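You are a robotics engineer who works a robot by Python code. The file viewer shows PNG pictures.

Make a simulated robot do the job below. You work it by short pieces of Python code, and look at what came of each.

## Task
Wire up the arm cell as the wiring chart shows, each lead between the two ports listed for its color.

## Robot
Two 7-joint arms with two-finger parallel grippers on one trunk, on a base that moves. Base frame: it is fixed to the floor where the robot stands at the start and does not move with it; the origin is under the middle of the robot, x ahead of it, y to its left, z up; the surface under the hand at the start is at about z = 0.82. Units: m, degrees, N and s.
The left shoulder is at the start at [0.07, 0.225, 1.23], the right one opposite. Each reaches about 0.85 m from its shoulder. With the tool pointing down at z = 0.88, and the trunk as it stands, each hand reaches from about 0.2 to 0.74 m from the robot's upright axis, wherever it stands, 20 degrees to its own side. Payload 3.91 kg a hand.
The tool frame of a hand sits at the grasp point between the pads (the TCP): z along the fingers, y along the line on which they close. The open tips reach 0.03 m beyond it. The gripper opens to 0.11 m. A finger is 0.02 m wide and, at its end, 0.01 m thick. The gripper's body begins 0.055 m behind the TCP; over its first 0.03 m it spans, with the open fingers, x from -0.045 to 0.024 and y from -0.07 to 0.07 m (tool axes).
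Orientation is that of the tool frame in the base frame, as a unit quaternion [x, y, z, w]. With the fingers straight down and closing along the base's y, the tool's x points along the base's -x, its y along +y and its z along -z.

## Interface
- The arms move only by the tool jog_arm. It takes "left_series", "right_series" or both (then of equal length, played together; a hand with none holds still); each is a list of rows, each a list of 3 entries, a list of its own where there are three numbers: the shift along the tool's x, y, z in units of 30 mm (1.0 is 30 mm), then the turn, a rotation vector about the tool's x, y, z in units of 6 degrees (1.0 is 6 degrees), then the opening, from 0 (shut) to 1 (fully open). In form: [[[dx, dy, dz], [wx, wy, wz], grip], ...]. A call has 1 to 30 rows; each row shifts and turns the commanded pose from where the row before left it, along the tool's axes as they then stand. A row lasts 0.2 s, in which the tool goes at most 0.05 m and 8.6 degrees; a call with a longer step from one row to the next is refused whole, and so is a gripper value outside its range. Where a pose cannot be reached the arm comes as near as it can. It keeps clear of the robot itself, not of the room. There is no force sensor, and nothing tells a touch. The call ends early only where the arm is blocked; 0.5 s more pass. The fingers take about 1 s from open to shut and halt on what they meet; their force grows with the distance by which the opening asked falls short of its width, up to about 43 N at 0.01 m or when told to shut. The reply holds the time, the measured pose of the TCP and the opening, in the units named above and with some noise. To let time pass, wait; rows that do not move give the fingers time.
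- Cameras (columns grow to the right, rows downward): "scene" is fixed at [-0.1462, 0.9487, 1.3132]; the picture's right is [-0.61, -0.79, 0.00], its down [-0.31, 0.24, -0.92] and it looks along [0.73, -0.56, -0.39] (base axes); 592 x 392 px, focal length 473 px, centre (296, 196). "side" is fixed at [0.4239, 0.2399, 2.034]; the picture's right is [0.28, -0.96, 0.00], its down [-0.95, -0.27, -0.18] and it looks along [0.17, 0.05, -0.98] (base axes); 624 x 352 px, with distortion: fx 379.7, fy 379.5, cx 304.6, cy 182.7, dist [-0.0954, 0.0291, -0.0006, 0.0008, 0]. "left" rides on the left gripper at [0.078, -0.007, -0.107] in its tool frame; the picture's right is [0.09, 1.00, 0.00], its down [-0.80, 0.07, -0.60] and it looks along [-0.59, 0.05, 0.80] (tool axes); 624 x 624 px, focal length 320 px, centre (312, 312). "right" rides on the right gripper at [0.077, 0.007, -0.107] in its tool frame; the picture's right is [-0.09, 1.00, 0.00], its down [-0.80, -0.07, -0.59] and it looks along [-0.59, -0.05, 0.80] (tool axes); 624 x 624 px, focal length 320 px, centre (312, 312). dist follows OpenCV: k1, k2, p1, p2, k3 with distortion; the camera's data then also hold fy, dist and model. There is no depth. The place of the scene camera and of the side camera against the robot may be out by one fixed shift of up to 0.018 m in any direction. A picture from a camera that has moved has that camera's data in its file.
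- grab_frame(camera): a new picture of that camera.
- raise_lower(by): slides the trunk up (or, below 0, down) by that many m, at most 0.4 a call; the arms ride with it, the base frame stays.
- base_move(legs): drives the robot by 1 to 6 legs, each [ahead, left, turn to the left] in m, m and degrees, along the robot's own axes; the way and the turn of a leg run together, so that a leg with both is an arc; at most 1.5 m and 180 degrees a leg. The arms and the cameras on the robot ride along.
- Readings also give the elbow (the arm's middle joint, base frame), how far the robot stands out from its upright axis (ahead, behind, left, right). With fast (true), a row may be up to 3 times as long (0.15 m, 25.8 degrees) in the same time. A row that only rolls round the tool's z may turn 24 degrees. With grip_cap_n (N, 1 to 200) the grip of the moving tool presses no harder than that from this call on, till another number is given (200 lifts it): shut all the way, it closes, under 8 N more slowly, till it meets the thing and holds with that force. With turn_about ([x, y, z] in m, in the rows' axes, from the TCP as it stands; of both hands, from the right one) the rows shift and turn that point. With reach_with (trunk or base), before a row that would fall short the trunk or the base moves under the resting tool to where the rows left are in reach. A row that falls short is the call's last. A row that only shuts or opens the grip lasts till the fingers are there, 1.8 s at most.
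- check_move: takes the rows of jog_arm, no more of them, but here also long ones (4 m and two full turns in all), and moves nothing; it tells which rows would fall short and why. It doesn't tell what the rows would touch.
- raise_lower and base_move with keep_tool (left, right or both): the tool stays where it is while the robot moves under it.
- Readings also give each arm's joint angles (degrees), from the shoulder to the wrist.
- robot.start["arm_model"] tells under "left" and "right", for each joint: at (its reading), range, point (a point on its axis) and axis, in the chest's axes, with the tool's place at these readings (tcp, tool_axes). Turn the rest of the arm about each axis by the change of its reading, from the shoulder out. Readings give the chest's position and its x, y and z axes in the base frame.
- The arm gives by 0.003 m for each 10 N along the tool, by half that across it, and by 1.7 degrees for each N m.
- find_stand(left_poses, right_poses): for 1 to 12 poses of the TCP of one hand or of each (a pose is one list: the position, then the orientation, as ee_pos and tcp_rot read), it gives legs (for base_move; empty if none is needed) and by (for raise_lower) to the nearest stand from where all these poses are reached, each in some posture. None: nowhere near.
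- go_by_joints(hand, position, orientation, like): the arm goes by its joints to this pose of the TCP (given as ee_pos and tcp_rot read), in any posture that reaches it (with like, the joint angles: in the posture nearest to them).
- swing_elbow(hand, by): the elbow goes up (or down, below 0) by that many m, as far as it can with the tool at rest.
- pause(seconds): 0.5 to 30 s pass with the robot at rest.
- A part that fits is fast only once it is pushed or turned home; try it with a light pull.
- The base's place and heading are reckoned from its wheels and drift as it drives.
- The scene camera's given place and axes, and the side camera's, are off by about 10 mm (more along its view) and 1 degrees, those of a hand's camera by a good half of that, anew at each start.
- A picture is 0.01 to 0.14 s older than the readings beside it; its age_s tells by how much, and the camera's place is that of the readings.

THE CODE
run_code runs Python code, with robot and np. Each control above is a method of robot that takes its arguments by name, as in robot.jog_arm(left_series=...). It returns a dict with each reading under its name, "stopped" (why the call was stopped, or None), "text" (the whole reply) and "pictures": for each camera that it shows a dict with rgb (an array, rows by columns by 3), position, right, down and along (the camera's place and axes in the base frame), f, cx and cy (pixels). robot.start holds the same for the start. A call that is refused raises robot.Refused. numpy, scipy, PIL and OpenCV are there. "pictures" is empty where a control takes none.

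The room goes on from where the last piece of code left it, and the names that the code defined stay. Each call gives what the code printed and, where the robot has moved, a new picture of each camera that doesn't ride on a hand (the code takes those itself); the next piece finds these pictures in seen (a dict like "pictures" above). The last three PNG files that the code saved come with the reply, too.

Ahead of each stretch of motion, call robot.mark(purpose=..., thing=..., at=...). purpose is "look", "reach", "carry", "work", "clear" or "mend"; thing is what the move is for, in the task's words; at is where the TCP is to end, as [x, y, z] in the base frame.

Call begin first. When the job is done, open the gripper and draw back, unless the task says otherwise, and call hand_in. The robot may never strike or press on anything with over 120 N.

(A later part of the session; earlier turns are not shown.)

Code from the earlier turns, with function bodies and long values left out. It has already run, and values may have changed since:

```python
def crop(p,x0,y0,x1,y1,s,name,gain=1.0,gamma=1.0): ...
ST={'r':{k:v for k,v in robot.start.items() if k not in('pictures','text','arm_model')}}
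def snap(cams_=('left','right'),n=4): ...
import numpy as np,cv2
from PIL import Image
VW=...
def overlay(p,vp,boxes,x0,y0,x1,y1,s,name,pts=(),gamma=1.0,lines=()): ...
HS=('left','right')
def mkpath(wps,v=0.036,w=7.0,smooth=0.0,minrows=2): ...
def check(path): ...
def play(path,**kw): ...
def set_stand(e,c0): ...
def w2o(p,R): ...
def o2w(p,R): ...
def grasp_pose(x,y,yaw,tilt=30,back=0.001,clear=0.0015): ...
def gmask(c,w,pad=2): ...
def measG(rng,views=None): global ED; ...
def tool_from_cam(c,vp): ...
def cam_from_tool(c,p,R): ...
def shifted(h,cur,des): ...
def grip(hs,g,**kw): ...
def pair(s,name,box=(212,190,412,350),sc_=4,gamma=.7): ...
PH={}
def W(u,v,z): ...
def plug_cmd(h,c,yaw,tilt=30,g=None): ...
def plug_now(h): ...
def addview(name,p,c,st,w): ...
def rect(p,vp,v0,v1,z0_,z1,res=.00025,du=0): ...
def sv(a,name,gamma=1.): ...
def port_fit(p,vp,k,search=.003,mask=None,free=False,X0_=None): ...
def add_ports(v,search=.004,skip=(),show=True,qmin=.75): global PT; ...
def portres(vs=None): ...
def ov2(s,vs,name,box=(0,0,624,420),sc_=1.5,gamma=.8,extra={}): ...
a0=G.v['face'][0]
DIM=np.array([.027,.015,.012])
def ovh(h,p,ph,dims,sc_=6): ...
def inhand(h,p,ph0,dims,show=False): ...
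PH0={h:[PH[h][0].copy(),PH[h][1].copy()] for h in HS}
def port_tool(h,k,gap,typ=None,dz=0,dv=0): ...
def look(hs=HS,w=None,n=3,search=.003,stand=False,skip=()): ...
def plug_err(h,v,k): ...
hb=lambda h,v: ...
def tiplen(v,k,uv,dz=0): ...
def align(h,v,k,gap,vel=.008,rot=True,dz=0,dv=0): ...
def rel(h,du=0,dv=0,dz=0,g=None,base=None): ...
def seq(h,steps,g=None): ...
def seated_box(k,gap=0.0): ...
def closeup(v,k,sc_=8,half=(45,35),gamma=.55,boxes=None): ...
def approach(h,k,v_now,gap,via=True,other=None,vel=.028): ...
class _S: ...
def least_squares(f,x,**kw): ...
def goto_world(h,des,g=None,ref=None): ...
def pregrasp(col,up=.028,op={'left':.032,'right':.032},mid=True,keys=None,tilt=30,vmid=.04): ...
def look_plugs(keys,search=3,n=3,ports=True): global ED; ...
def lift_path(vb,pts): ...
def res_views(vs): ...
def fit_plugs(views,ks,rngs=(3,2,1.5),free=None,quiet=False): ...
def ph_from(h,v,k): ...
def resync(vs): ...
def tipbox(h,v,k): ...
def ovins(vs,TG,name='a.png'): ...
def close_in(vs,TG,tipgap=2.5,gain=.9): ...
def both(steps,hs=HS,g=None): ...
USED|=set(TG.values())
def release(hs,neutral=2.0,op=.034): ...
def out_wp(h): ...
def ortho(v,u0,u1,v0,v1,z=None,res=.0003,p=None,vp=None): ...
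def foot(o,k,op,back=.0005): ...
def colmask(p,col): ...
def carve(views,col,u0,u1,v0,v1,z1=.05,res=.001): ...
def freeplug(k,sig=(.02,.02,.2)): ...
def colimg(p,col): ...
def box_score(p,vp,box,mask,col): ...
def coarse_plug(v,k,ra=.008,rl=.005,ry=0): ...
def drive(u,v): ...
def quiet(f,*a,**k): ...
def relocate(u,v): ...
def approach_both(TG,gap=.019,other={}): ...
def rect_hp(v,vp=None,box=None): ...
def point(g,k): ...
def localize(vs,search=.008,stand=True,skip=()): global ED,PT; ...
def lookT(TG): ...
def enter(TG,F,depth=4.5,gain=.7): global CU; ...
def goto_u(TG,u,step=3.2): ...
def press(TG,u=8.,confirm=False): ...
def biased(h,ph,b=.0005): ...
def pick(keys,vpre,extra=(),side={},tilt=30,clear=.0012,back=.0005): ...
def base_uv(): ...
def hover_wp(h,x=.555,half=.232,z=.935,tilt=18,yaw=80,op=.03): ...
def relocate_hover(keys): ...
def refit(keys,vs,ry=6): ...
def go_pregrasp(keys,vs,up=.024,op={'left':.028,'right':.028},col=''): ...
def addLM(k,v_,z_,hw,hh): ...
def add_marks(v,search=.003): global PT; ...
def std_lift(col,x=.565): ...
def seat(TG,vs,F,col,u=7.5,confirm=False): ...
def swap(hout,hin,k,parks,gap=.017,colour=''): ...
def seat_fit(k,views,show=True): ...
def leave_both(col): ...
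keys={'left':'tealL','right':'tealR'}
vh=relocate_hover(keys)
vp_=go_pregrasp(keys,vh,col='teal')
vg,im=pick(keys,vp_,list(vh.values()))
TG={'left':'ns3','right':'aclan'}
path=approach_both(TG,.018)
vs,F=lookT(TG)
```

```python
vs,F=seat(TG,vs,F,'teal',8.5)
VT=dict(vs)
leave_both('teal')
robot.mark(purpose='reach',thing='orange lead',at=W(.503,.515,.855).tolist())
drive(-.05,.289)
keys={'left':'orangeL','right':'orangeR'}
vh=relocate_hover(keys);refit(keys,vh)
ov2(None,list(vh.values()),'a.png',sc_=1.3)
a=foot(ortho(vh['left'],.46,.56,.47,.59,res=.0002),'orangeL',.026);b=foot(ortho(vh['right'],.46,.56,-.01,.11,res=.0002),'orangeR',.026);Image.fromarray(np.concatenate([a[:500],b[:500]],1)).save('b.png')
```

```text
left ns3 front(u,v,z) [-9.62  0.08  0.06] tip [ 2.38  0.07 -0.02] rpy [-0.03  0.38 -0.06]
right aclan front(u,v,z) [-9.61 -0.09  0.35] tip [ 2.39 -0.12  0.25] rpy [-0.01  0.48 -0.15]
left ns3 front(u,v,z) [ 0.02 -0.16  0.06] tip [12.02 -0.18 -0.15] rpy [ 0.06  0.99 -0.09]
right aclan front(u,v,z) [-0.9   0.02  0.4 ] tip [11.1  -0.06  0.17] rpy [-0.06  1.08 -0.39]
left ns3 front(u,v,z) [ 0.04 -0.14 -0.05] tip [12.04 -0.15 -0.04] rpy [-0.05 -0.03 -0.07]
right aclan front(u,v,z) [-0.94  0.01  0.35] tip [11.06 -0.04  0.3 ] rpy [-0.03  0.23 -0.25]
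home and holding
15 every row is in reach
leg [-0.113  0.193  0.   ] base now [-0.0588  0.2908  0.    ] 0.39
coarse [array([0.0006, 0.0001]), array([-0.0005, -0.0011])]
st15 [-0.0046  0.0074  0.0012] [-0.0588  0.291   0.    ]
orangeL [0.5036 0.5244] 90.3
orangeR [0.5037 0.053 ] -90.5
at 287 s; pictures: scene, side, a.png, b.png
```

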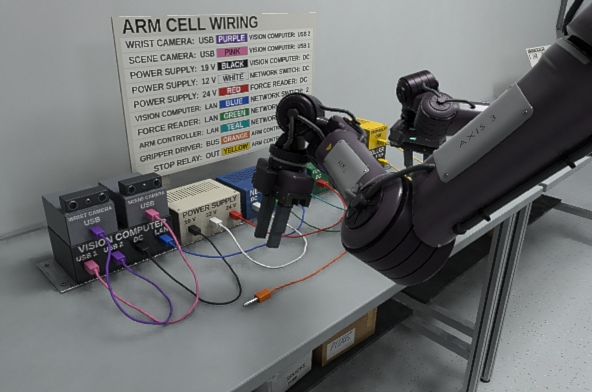

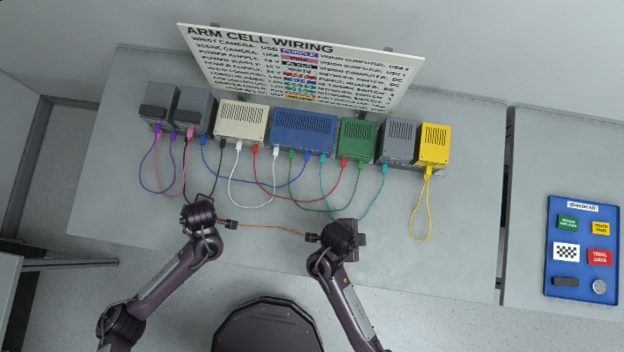

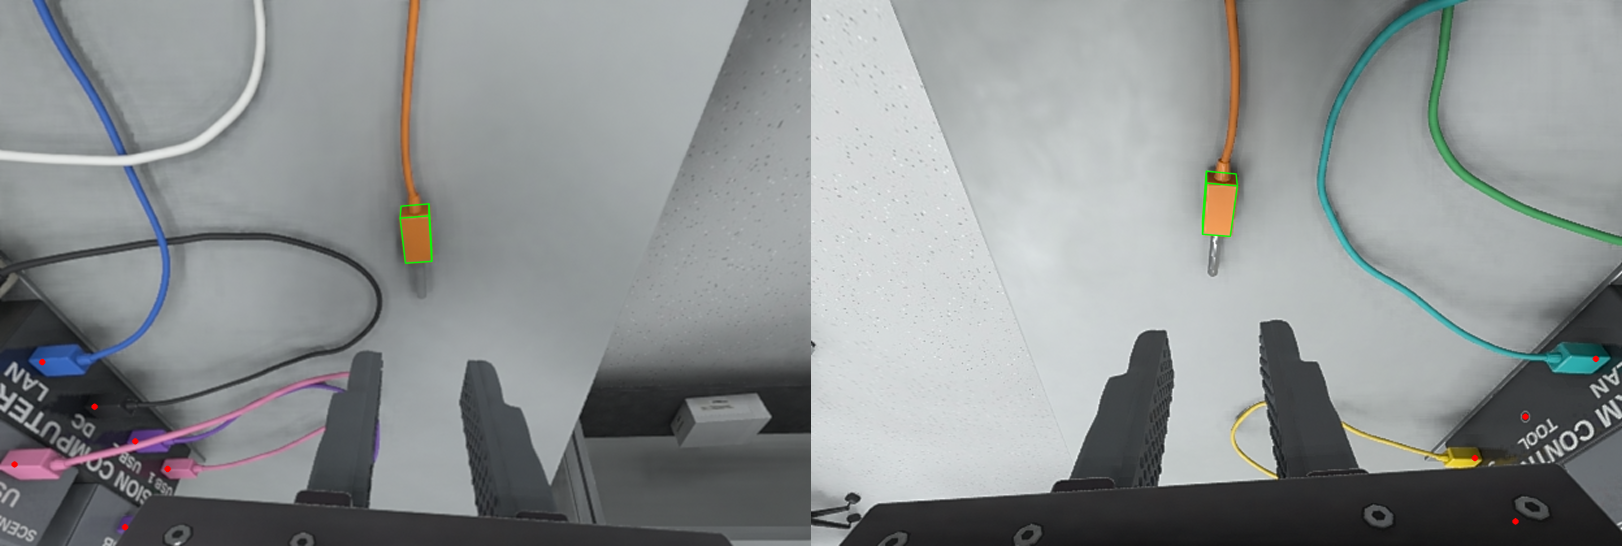

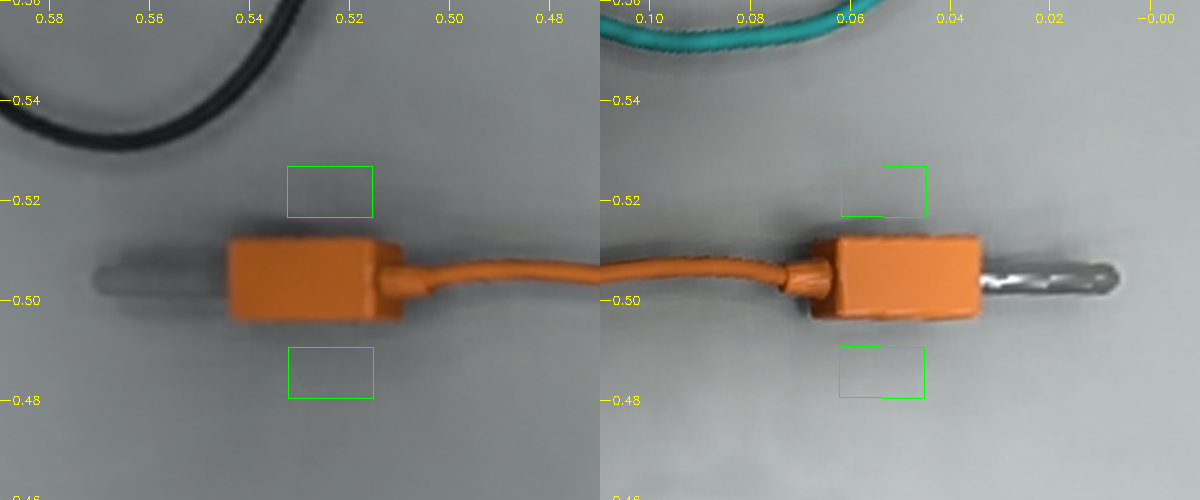

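```python
for k in('vclan','scene','usb1'): seat_fit(k,[vh['left']])
for k in('aclan',): seat_fit(k,[vh['right']])
vp_=go_pregrasp(keys,vh,op={'left':.026,'right':.028},col='orange')
vg,im=pick(keys,vp_,list(vh.values()));Image.fromarray(im).save('a.png')
std_lift('orange',x=.555)
robot.mark(purpose='carry',thing='orange lead',at=w2o(*port_tool('right','tool',0))[0].tolist())
vs=relocate(.06,-.045)
for h in HS: PH[h]=inhand(h,VW[vs[h]][0],PH0[h],DIM,True)
TG={'right':'tool'}
wp={'right':[w2o(*port_tool('right','tool',.066,dz=.085)),w2o(*port_tool('right','tool',.045,dz=.012)),w2o(*port_tool('right','tool',.036))],
    'left':[plug_cmd('left',W(.65,.12,.98),a0),plug_cmd('left',W(.668,.125,.955),a0),plug_cmd('left',W(.67,.125,.95),a0)]}
path=mkpath(wp,v=.032,smooth=.6);ck=check(path);print(ck);assert ck.startswith('every')
play(path)
vs,F=lookT(TG);ovins(vs,TG,'b.png');ov2(None,[vs['right']],'c.png',sc_=1.3)
```

```text
vclan ['v129L'] t [-0.49 -0.14 -0.13] +- 0.28 r [ 0.  -0.8  0.3] b [0.29] 87 0.13
scene ['v129L'] t [-0.24  0.13  0.23] +- 0.32 r [ 0.2 -0.3  0. ] b [0.14] 82 0.13
usb1 ['v129L'] t [-0.13  0.01  0.02] +- 0.36 r [ 0.1 -0.   0. ] b [0.19] 48 0.09
aclan ['v129R'] t [-0.21 -0.06  0.06] +- 0.28 r [ 0.1 -0.2  0. ] b [0.25] 89 0.16
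every row is in reach
left before closing [-0.45 -0.29 30.7 ]
right before closing [-0.88  0.84 29.24]
left in hand [-0.53 -0.04 30.65] shift [-0.09 -0.04] [-0.   -0.35  0.01] n 55 med 0.7
left width 0.015
right in hand [-0.89  0.04 29.23] shift [-0.01  0.04] [ 0.02  0.25 -0.16] n 93 med 0.73
right width 0.015
16 every row is in reach
leg [ 0.117 -0.337  0.   ] base now [ 0.0714 -0.0542  0.    ] 0.35
st16 [-0.0048  0.0088  0.0014]
v132L [-0.6 -0.9 -0.1 -0.3 -0.1 -0.3] ports 2 marks 36 med px 0.05 max 0.18
v132R [-0.   0.4 -0.1  0.4 -0.1  0.3] ports 2 marks 19 med px 0.04 max 0.25
left in hand [-0.62 -0.05 30.59] shift [-0.2  -0.05] [-0.01  0.14  0.06] n 54 med 0.61
right in hand [-0.69 -0.01 29.34] shift [ 0.22 -0.01] [ 0.01  0.2  -0.12] n 94 med 0.59
every row is in reach
right tool front(u,v,z) [-35.3    1.35   0.13] tip [-5.3   1.24  0.26] rpy [-0.12 -0.24 -0.21]
at 300 s; pictures: scene, side, a.png, b.png, c.png
```

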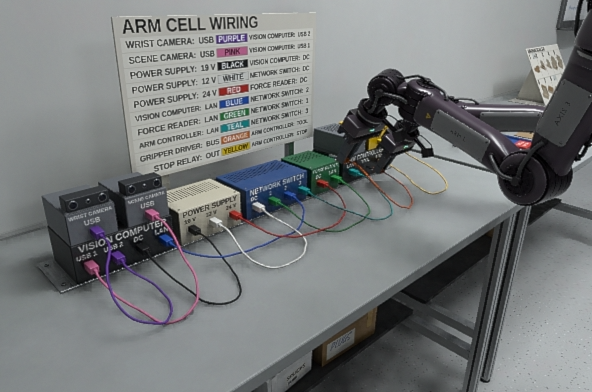

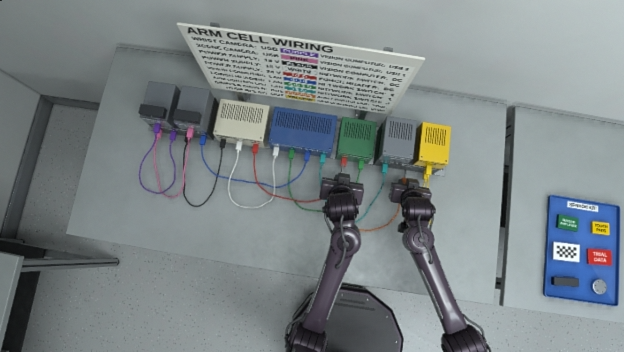

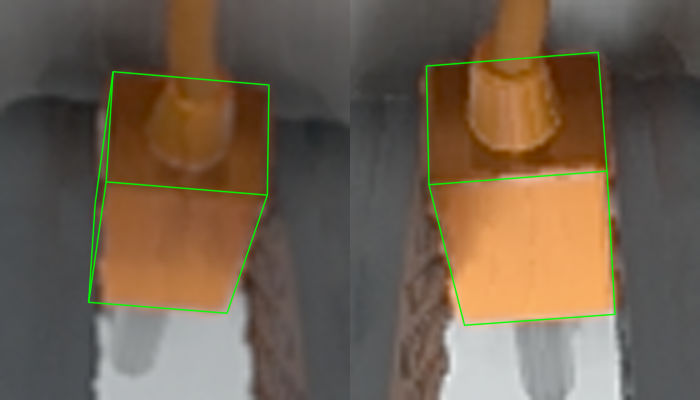

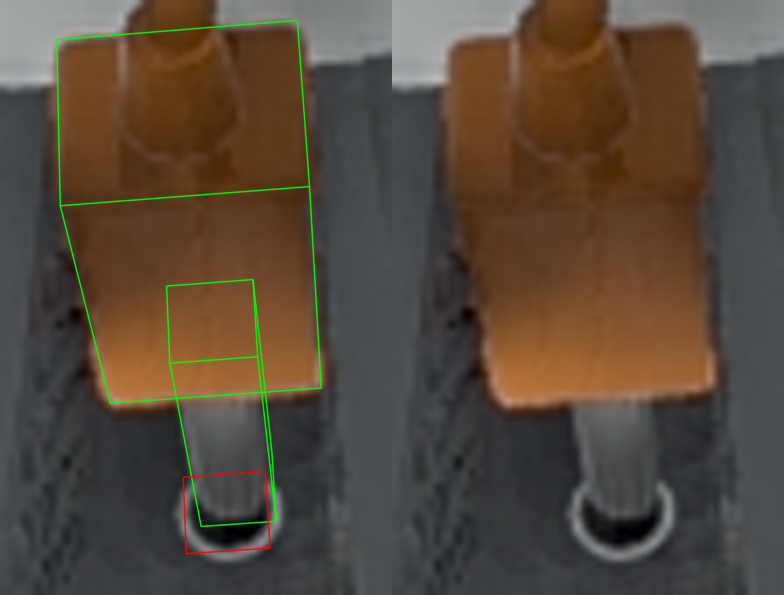

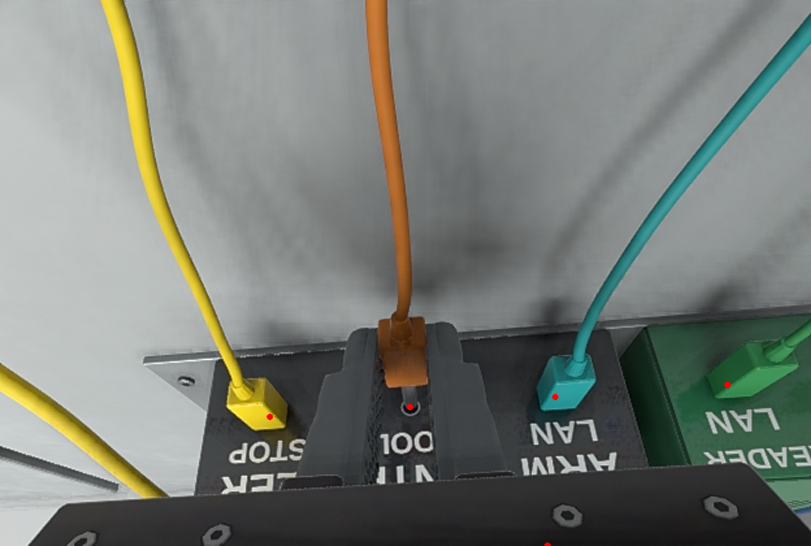

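```python
vs,F=seat(TG,vs,F,'orange',8.5)
for k in('stop','aclan'): seat_fit(k,[vs['right']])
swap('right','left','bus',[plug_cmd('right',W(.675,-.085,.965),a0),plug_cmd('right',W(.61,-.25,.99),a0)],gap=.036,colour='orange')
TG={'left':'bus'}
vs,F=lookT(TG);ovins(vs,TG,'b.png')
vs,F=seat(TG,vs,F,'orange',8.5)
vr=look(['right'],skip=USED)
ov2(None,[vs['left'],vr['right']],'c.png',sc_=1.3)
```

```text
right tool front(u,v,z) [-24.52   0.49  -0.38] tip [ 5.48  0.43 -0.26] rpy [-0.04 -0.23 -0.11]
right tool front(u,v,z) [-0.71  0.38  0.21] tip [29.28  0.34 -0.04] rpy [-0.2   0.48 -0.09]
right tool front(u,v,z) [-0.61  0.34 -0.01] tip [29.39  0.29  0.1 ] rpy [-0.04 -0.2  -0.09]
home and holding
stop ['v136R'] t [-0.27  0.11 -0.07] +- 0.28 r [ 0.  -0.5 -0.1] b [0.43] 140 0.11
aclan ['v136R'] t [-0.46  0.06  0.1 ] +- 0.3 r [-0.5 -0.5 -0.3] b [0.38] 148 0.16
left in hand [-0.76  0.12 30.51] shift [-0.37  0.12] [ 0.01 -0.13 -0.03] n 54 med 0.64
14 every row is in reach
left bus front(u,v,z) [-36.04  -0.88  -0.26] tip [-6.04 -0.95 -0.33] rpy [-0.17  0.12 -0.13]
left bus front(u,v,z) [-27.52  -0.03   0.35] tip [ 2.48 -0.04  0.26] rpy [-0.15  0.16 -0.02]
left bus front(u,v,z) [-0.51  0.29  0.75] tip [29.49  0.35  0.3 ] rpy [0.01 0.86 0.11]
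left bus front(u,v,z) [-0.57  0.38  0.56] tip [29.43  0.39  0.52] rpy [-0.1   0.08  0.02]
home and holding
v142R [ 0.2  1.1  1.8 -0.7  0.7 -1. ] ports 0 marks 14 med px 0.09 max 0.22
at 314 s; pictures: scene, side, b.png, c.png
```

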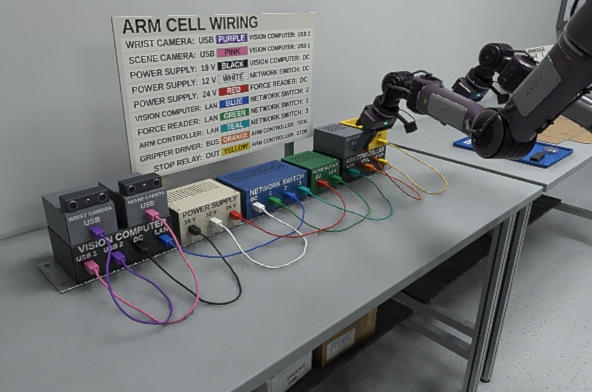

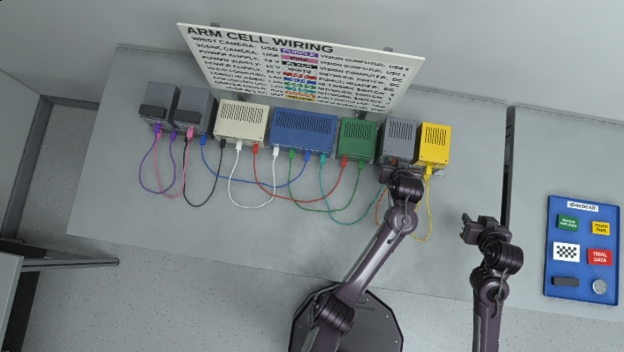

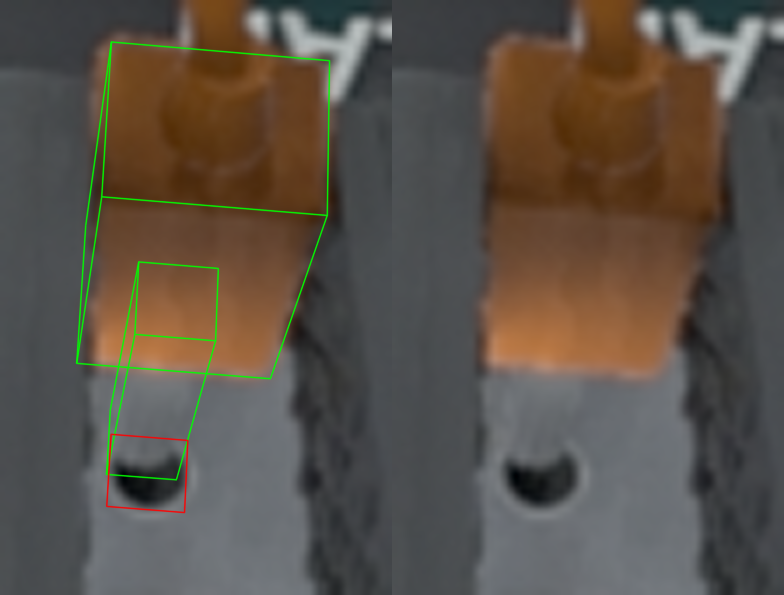

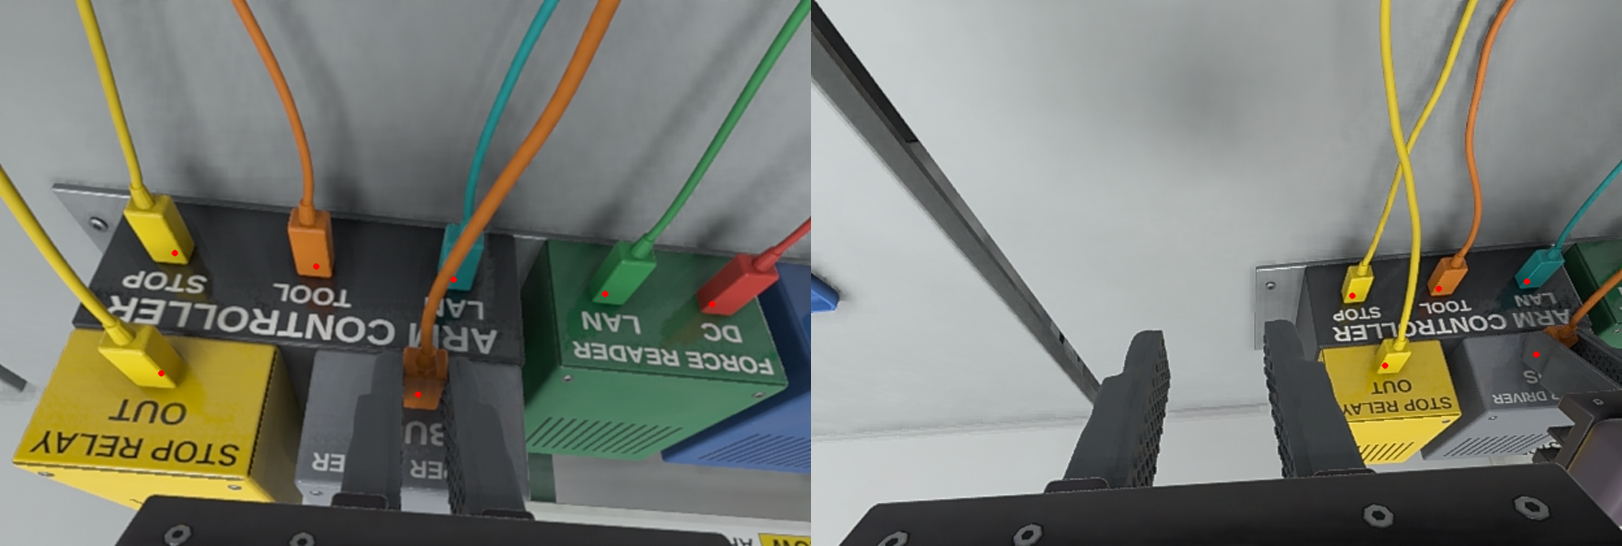

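```python
VB=vs['left']
robot.mark(purpose='clear',thing='orange lead',at=W(.55,.2,1.05).tolist())
release(['left'])
wp={'left':[out_wp('left'),plug_cmd('left',W(.66,.03,1.0),a0,30,.6),plug_cmd('left',W(.55,.19,1.03),a0,30,1.0)],'right':[None,plug_cmd('right',W(.59,-.24,1.005),a0,30,.6),plug_cmd('right',W(.55,-.22,1.03),a0,30,1.0)]}
path=mkpath(wp,v=.03,smooth=.6);ck=check(path);print(ck);assert ck.startswith('every')
play(path)
vf=look(skip=USED,n=4)
VS={'usb1':['v71R','v61R','v129L'],'usb2':[vv for vv in VW if vv in('v79L','v80L','v81L')][-1:],'vcdc':['v71R','v61R','v23R'],'vclan':['v71R','v129L'],'19':['v61R','v23L'],'scene':['v129L'],'wrist':[vf['left']],
'12':['v119L',vf['left']],'24':[vf['left'],'v123L'],'nsdc':['v119L','v123L',vf['left']],'ns1':[vf['left'],VT['left']],'ns2':[vf['left'],VT['left']],'ns3':[vf['left'],'v132L'],'frdc':[VB,vf['left']],'frlan':[VB,vf['left']],'aclan':[vf['left'],vf['right']],'tool':[VB,vf['left'],vf['right']],'stop':[VB,vf['right']],'bus':[vf['left'],vf['right']],'out':[VB,vf['right']]}
for k,l in VS.items():
    try: seat_fit(k,l)
    except Exception as e: print(k,'-',e)
Image.fromarray(np.concatenate([overlay(VW[v][0],None,[],0,150,624,400,1.6,None)[::-1,::-1] for v in vf.values()],1)).save('a.png')
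Sf=snap(['scene','side'],6);crop(Sf['scene'],30,100,460,340,4,'b.png');crop(Sf['side'],120,10,624,320,3,'c.png')
```

```text
left hand would fall short: row 12 (row 12: the arm would meet the robot's body; short by 0.015 m and 0.0 degrees; another posture of the arm reaches the last pose; with reach_with the robot looks for a place from which the rows are in reach)
Traceback (most recent call last):
  File "code95", line 6, in <module>
    path=mkpath(wp,v=.03,smooth=.6);ck=check(path);print(ck);assert ck.startswith('every')
                                                                    ~~~~~~~~~~~~~^^^^^^^^^
AssertionError
at 315 s; pictures: scene, side
```

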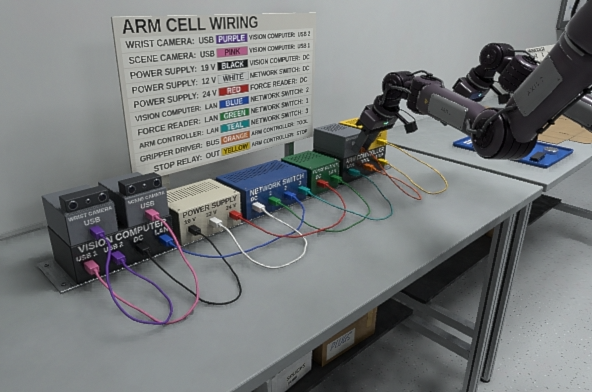

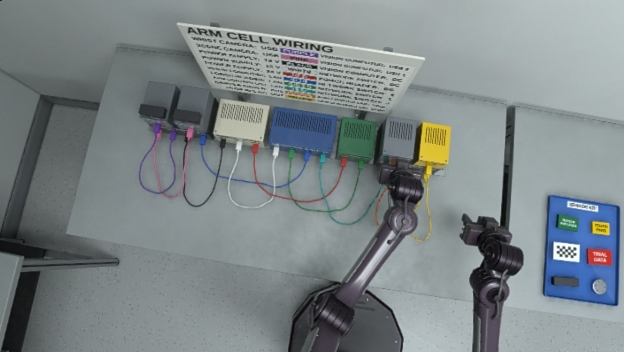

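```python
wp={'left':[out_wp('left'),plug_cmd('left',W(.665,.02,1.0),a0,30,.6),plug_cmd('left',W(.585,.125,1.035),a0,30,1.0)],'right':[None,plug_cmd('right',W(.60,-.24,1.005),a0,30,.6),plug_cmd('right',W(.585,-.21,1.035),a0,30,1.0)]}
path=mkpath(wp,v=.03,smooth=.6);ck=check(path);print(ck);assert ck.startswith('every')
robot.mark(purpose='clear',thing='orange lead',at=wp['left'][-1][0].tolist())
play(path)
vf=look(skip=USED,n=4)
VS={'usb1':['v71R','v61R','v129L'],'usb2':[vv for vv in VW if vv in('v79L','v80L','v81L')][-1:],'vcdc':['v71R','v61R','v23R'],'vclan':['v71R','v129L'],'19':['v61R','v23L'],'scene':['v129L'],
'12':['v119L'],'24':[vf['left'],'v123L'],'nsdc':['v119L','v123L',vf['left']],'ns1':[vf['left'],VT['left']],'ns2':[vf['left'],VT['left']],'ns3':[vf['left'],'v132L'],'frdc':[VB,vf['left']],'frlan':[VB,vf['left']],'aclan':[vf['left'],vf['right']],'tool':[VB,vf['left'],vf['right']],'stop':[VB,vf['right']],'bus':[vf['left'],vf['right']],'out':[VB,vf['right']]}
for k,l in VS.items():
    try: seat_fit(k,l)
    except Exception as e: print(k,'-',e)
Image.fromarray(np.concatenate([overlay(VW[v][0],None,[],0,150,624,400,1.5,None)[::-1,::-1] for v in vf.values()],1)).save('a.png')
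Sf=snap(['scene','side'],6);crop(Sf['scene'],30,100,460,340,4,'b.png');crop(Sf['side'],120,10,624,320,3,'c.png')
print(ST['r']['left_width'],ST['r']['right_width'])
```

```text
every row is in reach
v143L [ 1.1 -1.4 -1.1 -0.1 -0.5 -0.7] ports 0 marks 38 med px 0.05 max 0.2
v143R [ 0.2  1.4  1.1  0.2  0.4 -0.8] ports 0 marks 19 med px 0.06 max 0.17
usb1 ['v71R', 'v61R', 'v129L'] t [-0.19 -0.34  0.  ] +- 0.11 r [ 0.3 -0.7 -0. ] b [0.5  0.09 0.15] 316 0.19
usb2 ['v81L'] t [-0.1  -0.59  0.1 ] +- 0.26 r [-1.8 -0.4  0.4] b [-0.23] 116 0.36
vcdc ['v71R', 'v61R', 'v23R'] t [-0.25  0.13  0.04] +- 0.09 r [ 0.2 -1.   0.4] b [-0.1  -0.28  0.21] 304 0.47
vclan ['v71R', 'v129L'] t [-0.64 -0.19  0.  ] +- 0.09 r [ 0.2 -1.5  0.3] b [0.28 0.28] 219 0.15
19 ['v61R', 'v23L'] t [-0.27  0.09  0.07] +- 0.18 r [ 0.3 -0.1 -0.2] b [-0.14 -0.18] 180 0.07
scene ['v129L'] t [-0.24  0.13  0.23] +- 0.32 r [ 0.2 -0.3  0. ] b [0.14] 82 0.13
12 ['v119L'] t [-0.53  0.1   0.07] +- 0.33 r [ 1.  -0.7  0.6] b [0.16] 124 0.19
24 ['v143L', 'v123L'] t [-0.48  0.1   0.11] +- 0.26 r [-0.1  0.  -0.2] b [-0.22 -0.19] 115 0.08
nsdc ['v119L', 'v123L', 'v143L'] t [-0.68  0.15 -0.21] +- 0.13 r [ 0.  -1.4  0.1] b [0.64 0.36 0.31] 235 0.14
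ns1 ['v143L', 'v128L'] t [-0.28  0.04  0.1 ] +- 0.22 r [ 0.3 -0.2  0.5] b [0.15 0.05] 188 0.14
ns2 ['v143L', 'v128L'] t [-0.22 -0.03 -0.06] +- 0.3 r [ 1.  -0.3  0.4] b [0.09 0.33] 170 0.17
ns3 ['v143L', 'v132L'] t [-0.36  0.05  0.01] +- 0.33 r [-0.1 -0.   0.2] b [0.16 0.2 ] 97 0.1
frdc ['v141L', 'v143L'] t [-0.75  0.03  0.33] +- 0.13 r [0.8 0.4 0. ] b [0.24 0.55] 178 0.2
frlan ['v141L', 'v143L'] t [-0.83 -0.04  0.22] +- 0.16 r [ 0.  -0.1  0.2] b [0.23 0.15] 168 0.15
aclan ['v143L', 'v143R'] t [-0.6  -0.02  0.12] +- 0.23 r [ 0.1  0.2 -0.1] b [0.32 0.21] 108 0.09
tool ['v141L', 'v143L', 'v143R'] t [-0.68  0.1   0.02] +- 0.15 r [ 0.8  0.  -0.2] b [0.55 0.36 0.27] 224 0.13
stop ['v141L', 'v143R'] t [-0.44  0.11 -0.01] +- 0.14 r [-0.2  0.2 -0.5] b [0.5  0.23] 182 0.18
bus ['v143L', 'v143R'] t [-0.83  0.04  0.28] +- 0.24 r [0.2 0.1 0. ] b [0.27 0.17] 109 0.18
out ['v141L', 'v143R'] t [-0.1   0.2   0.19] +- 0.16 r [-0.9  0.3 -0.2] b [0.26 0.04] 194 0.25
0.1081 0.1098
at 320 s; pictures: scene, side, a.png, b.png, c.png
```

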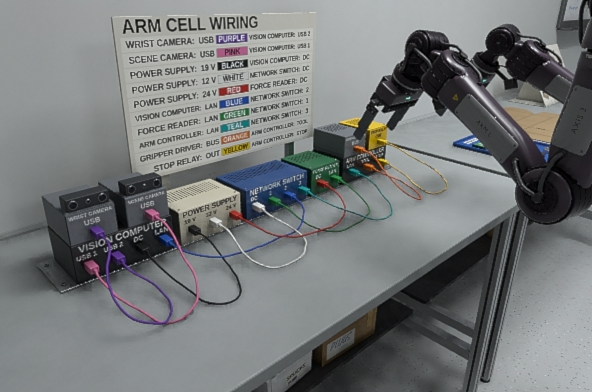

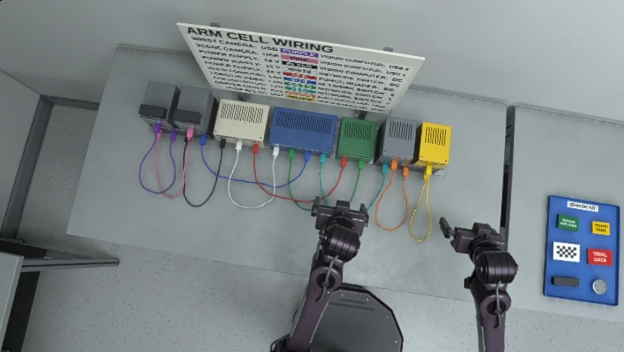

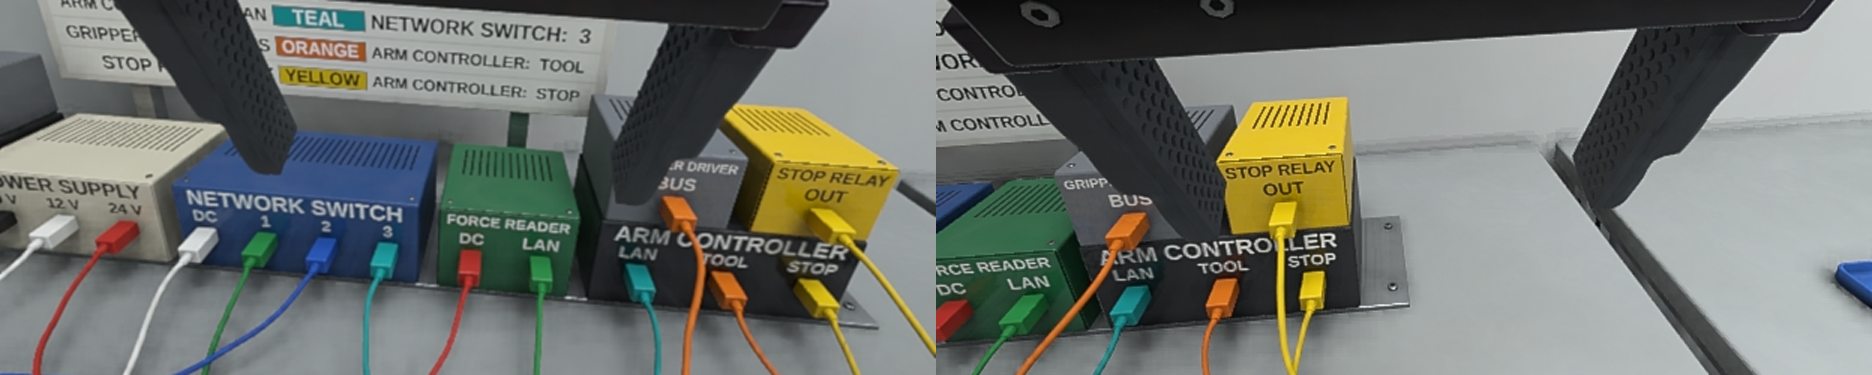

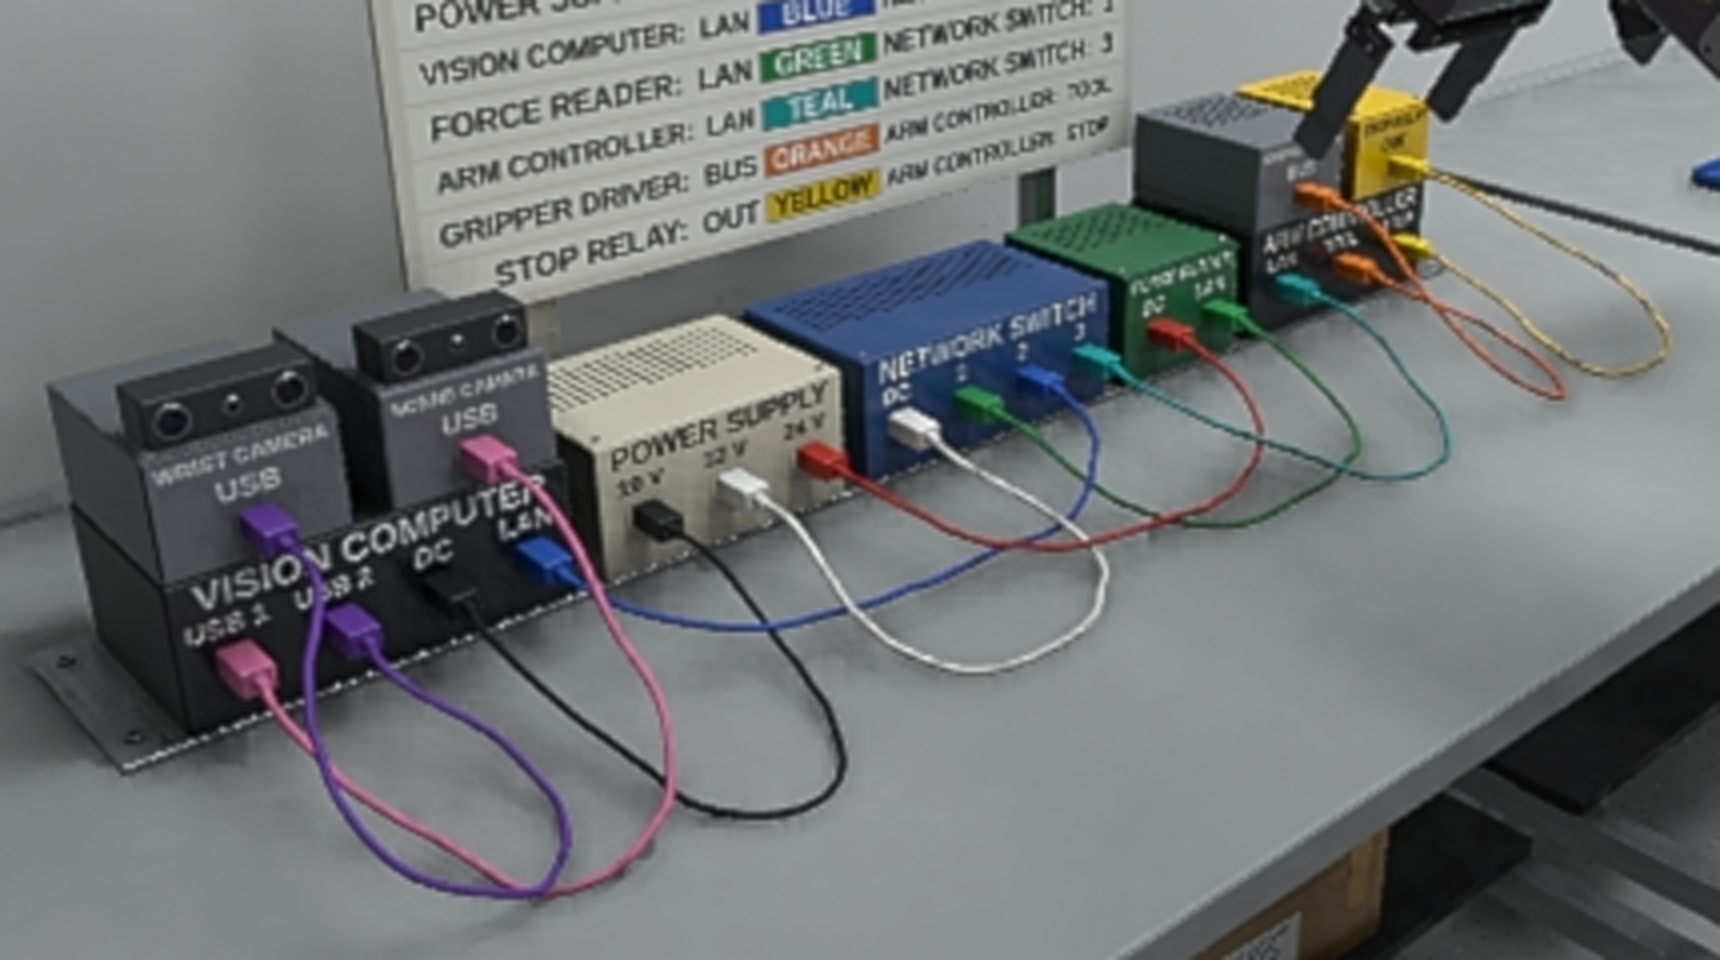

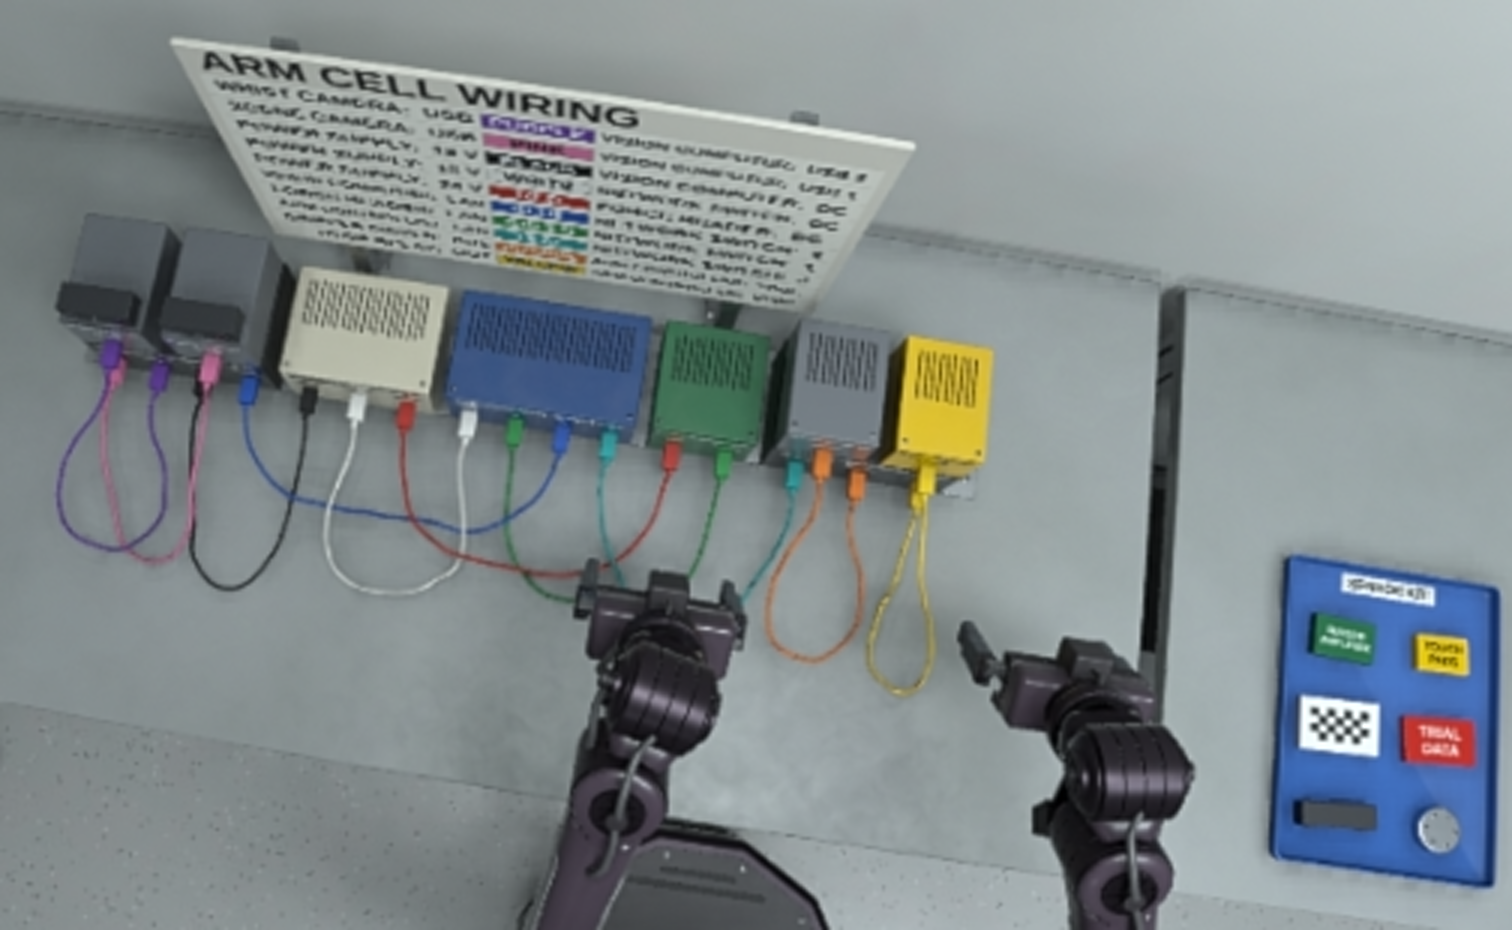

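Request:
hand_in()

```text
Handed in.
```

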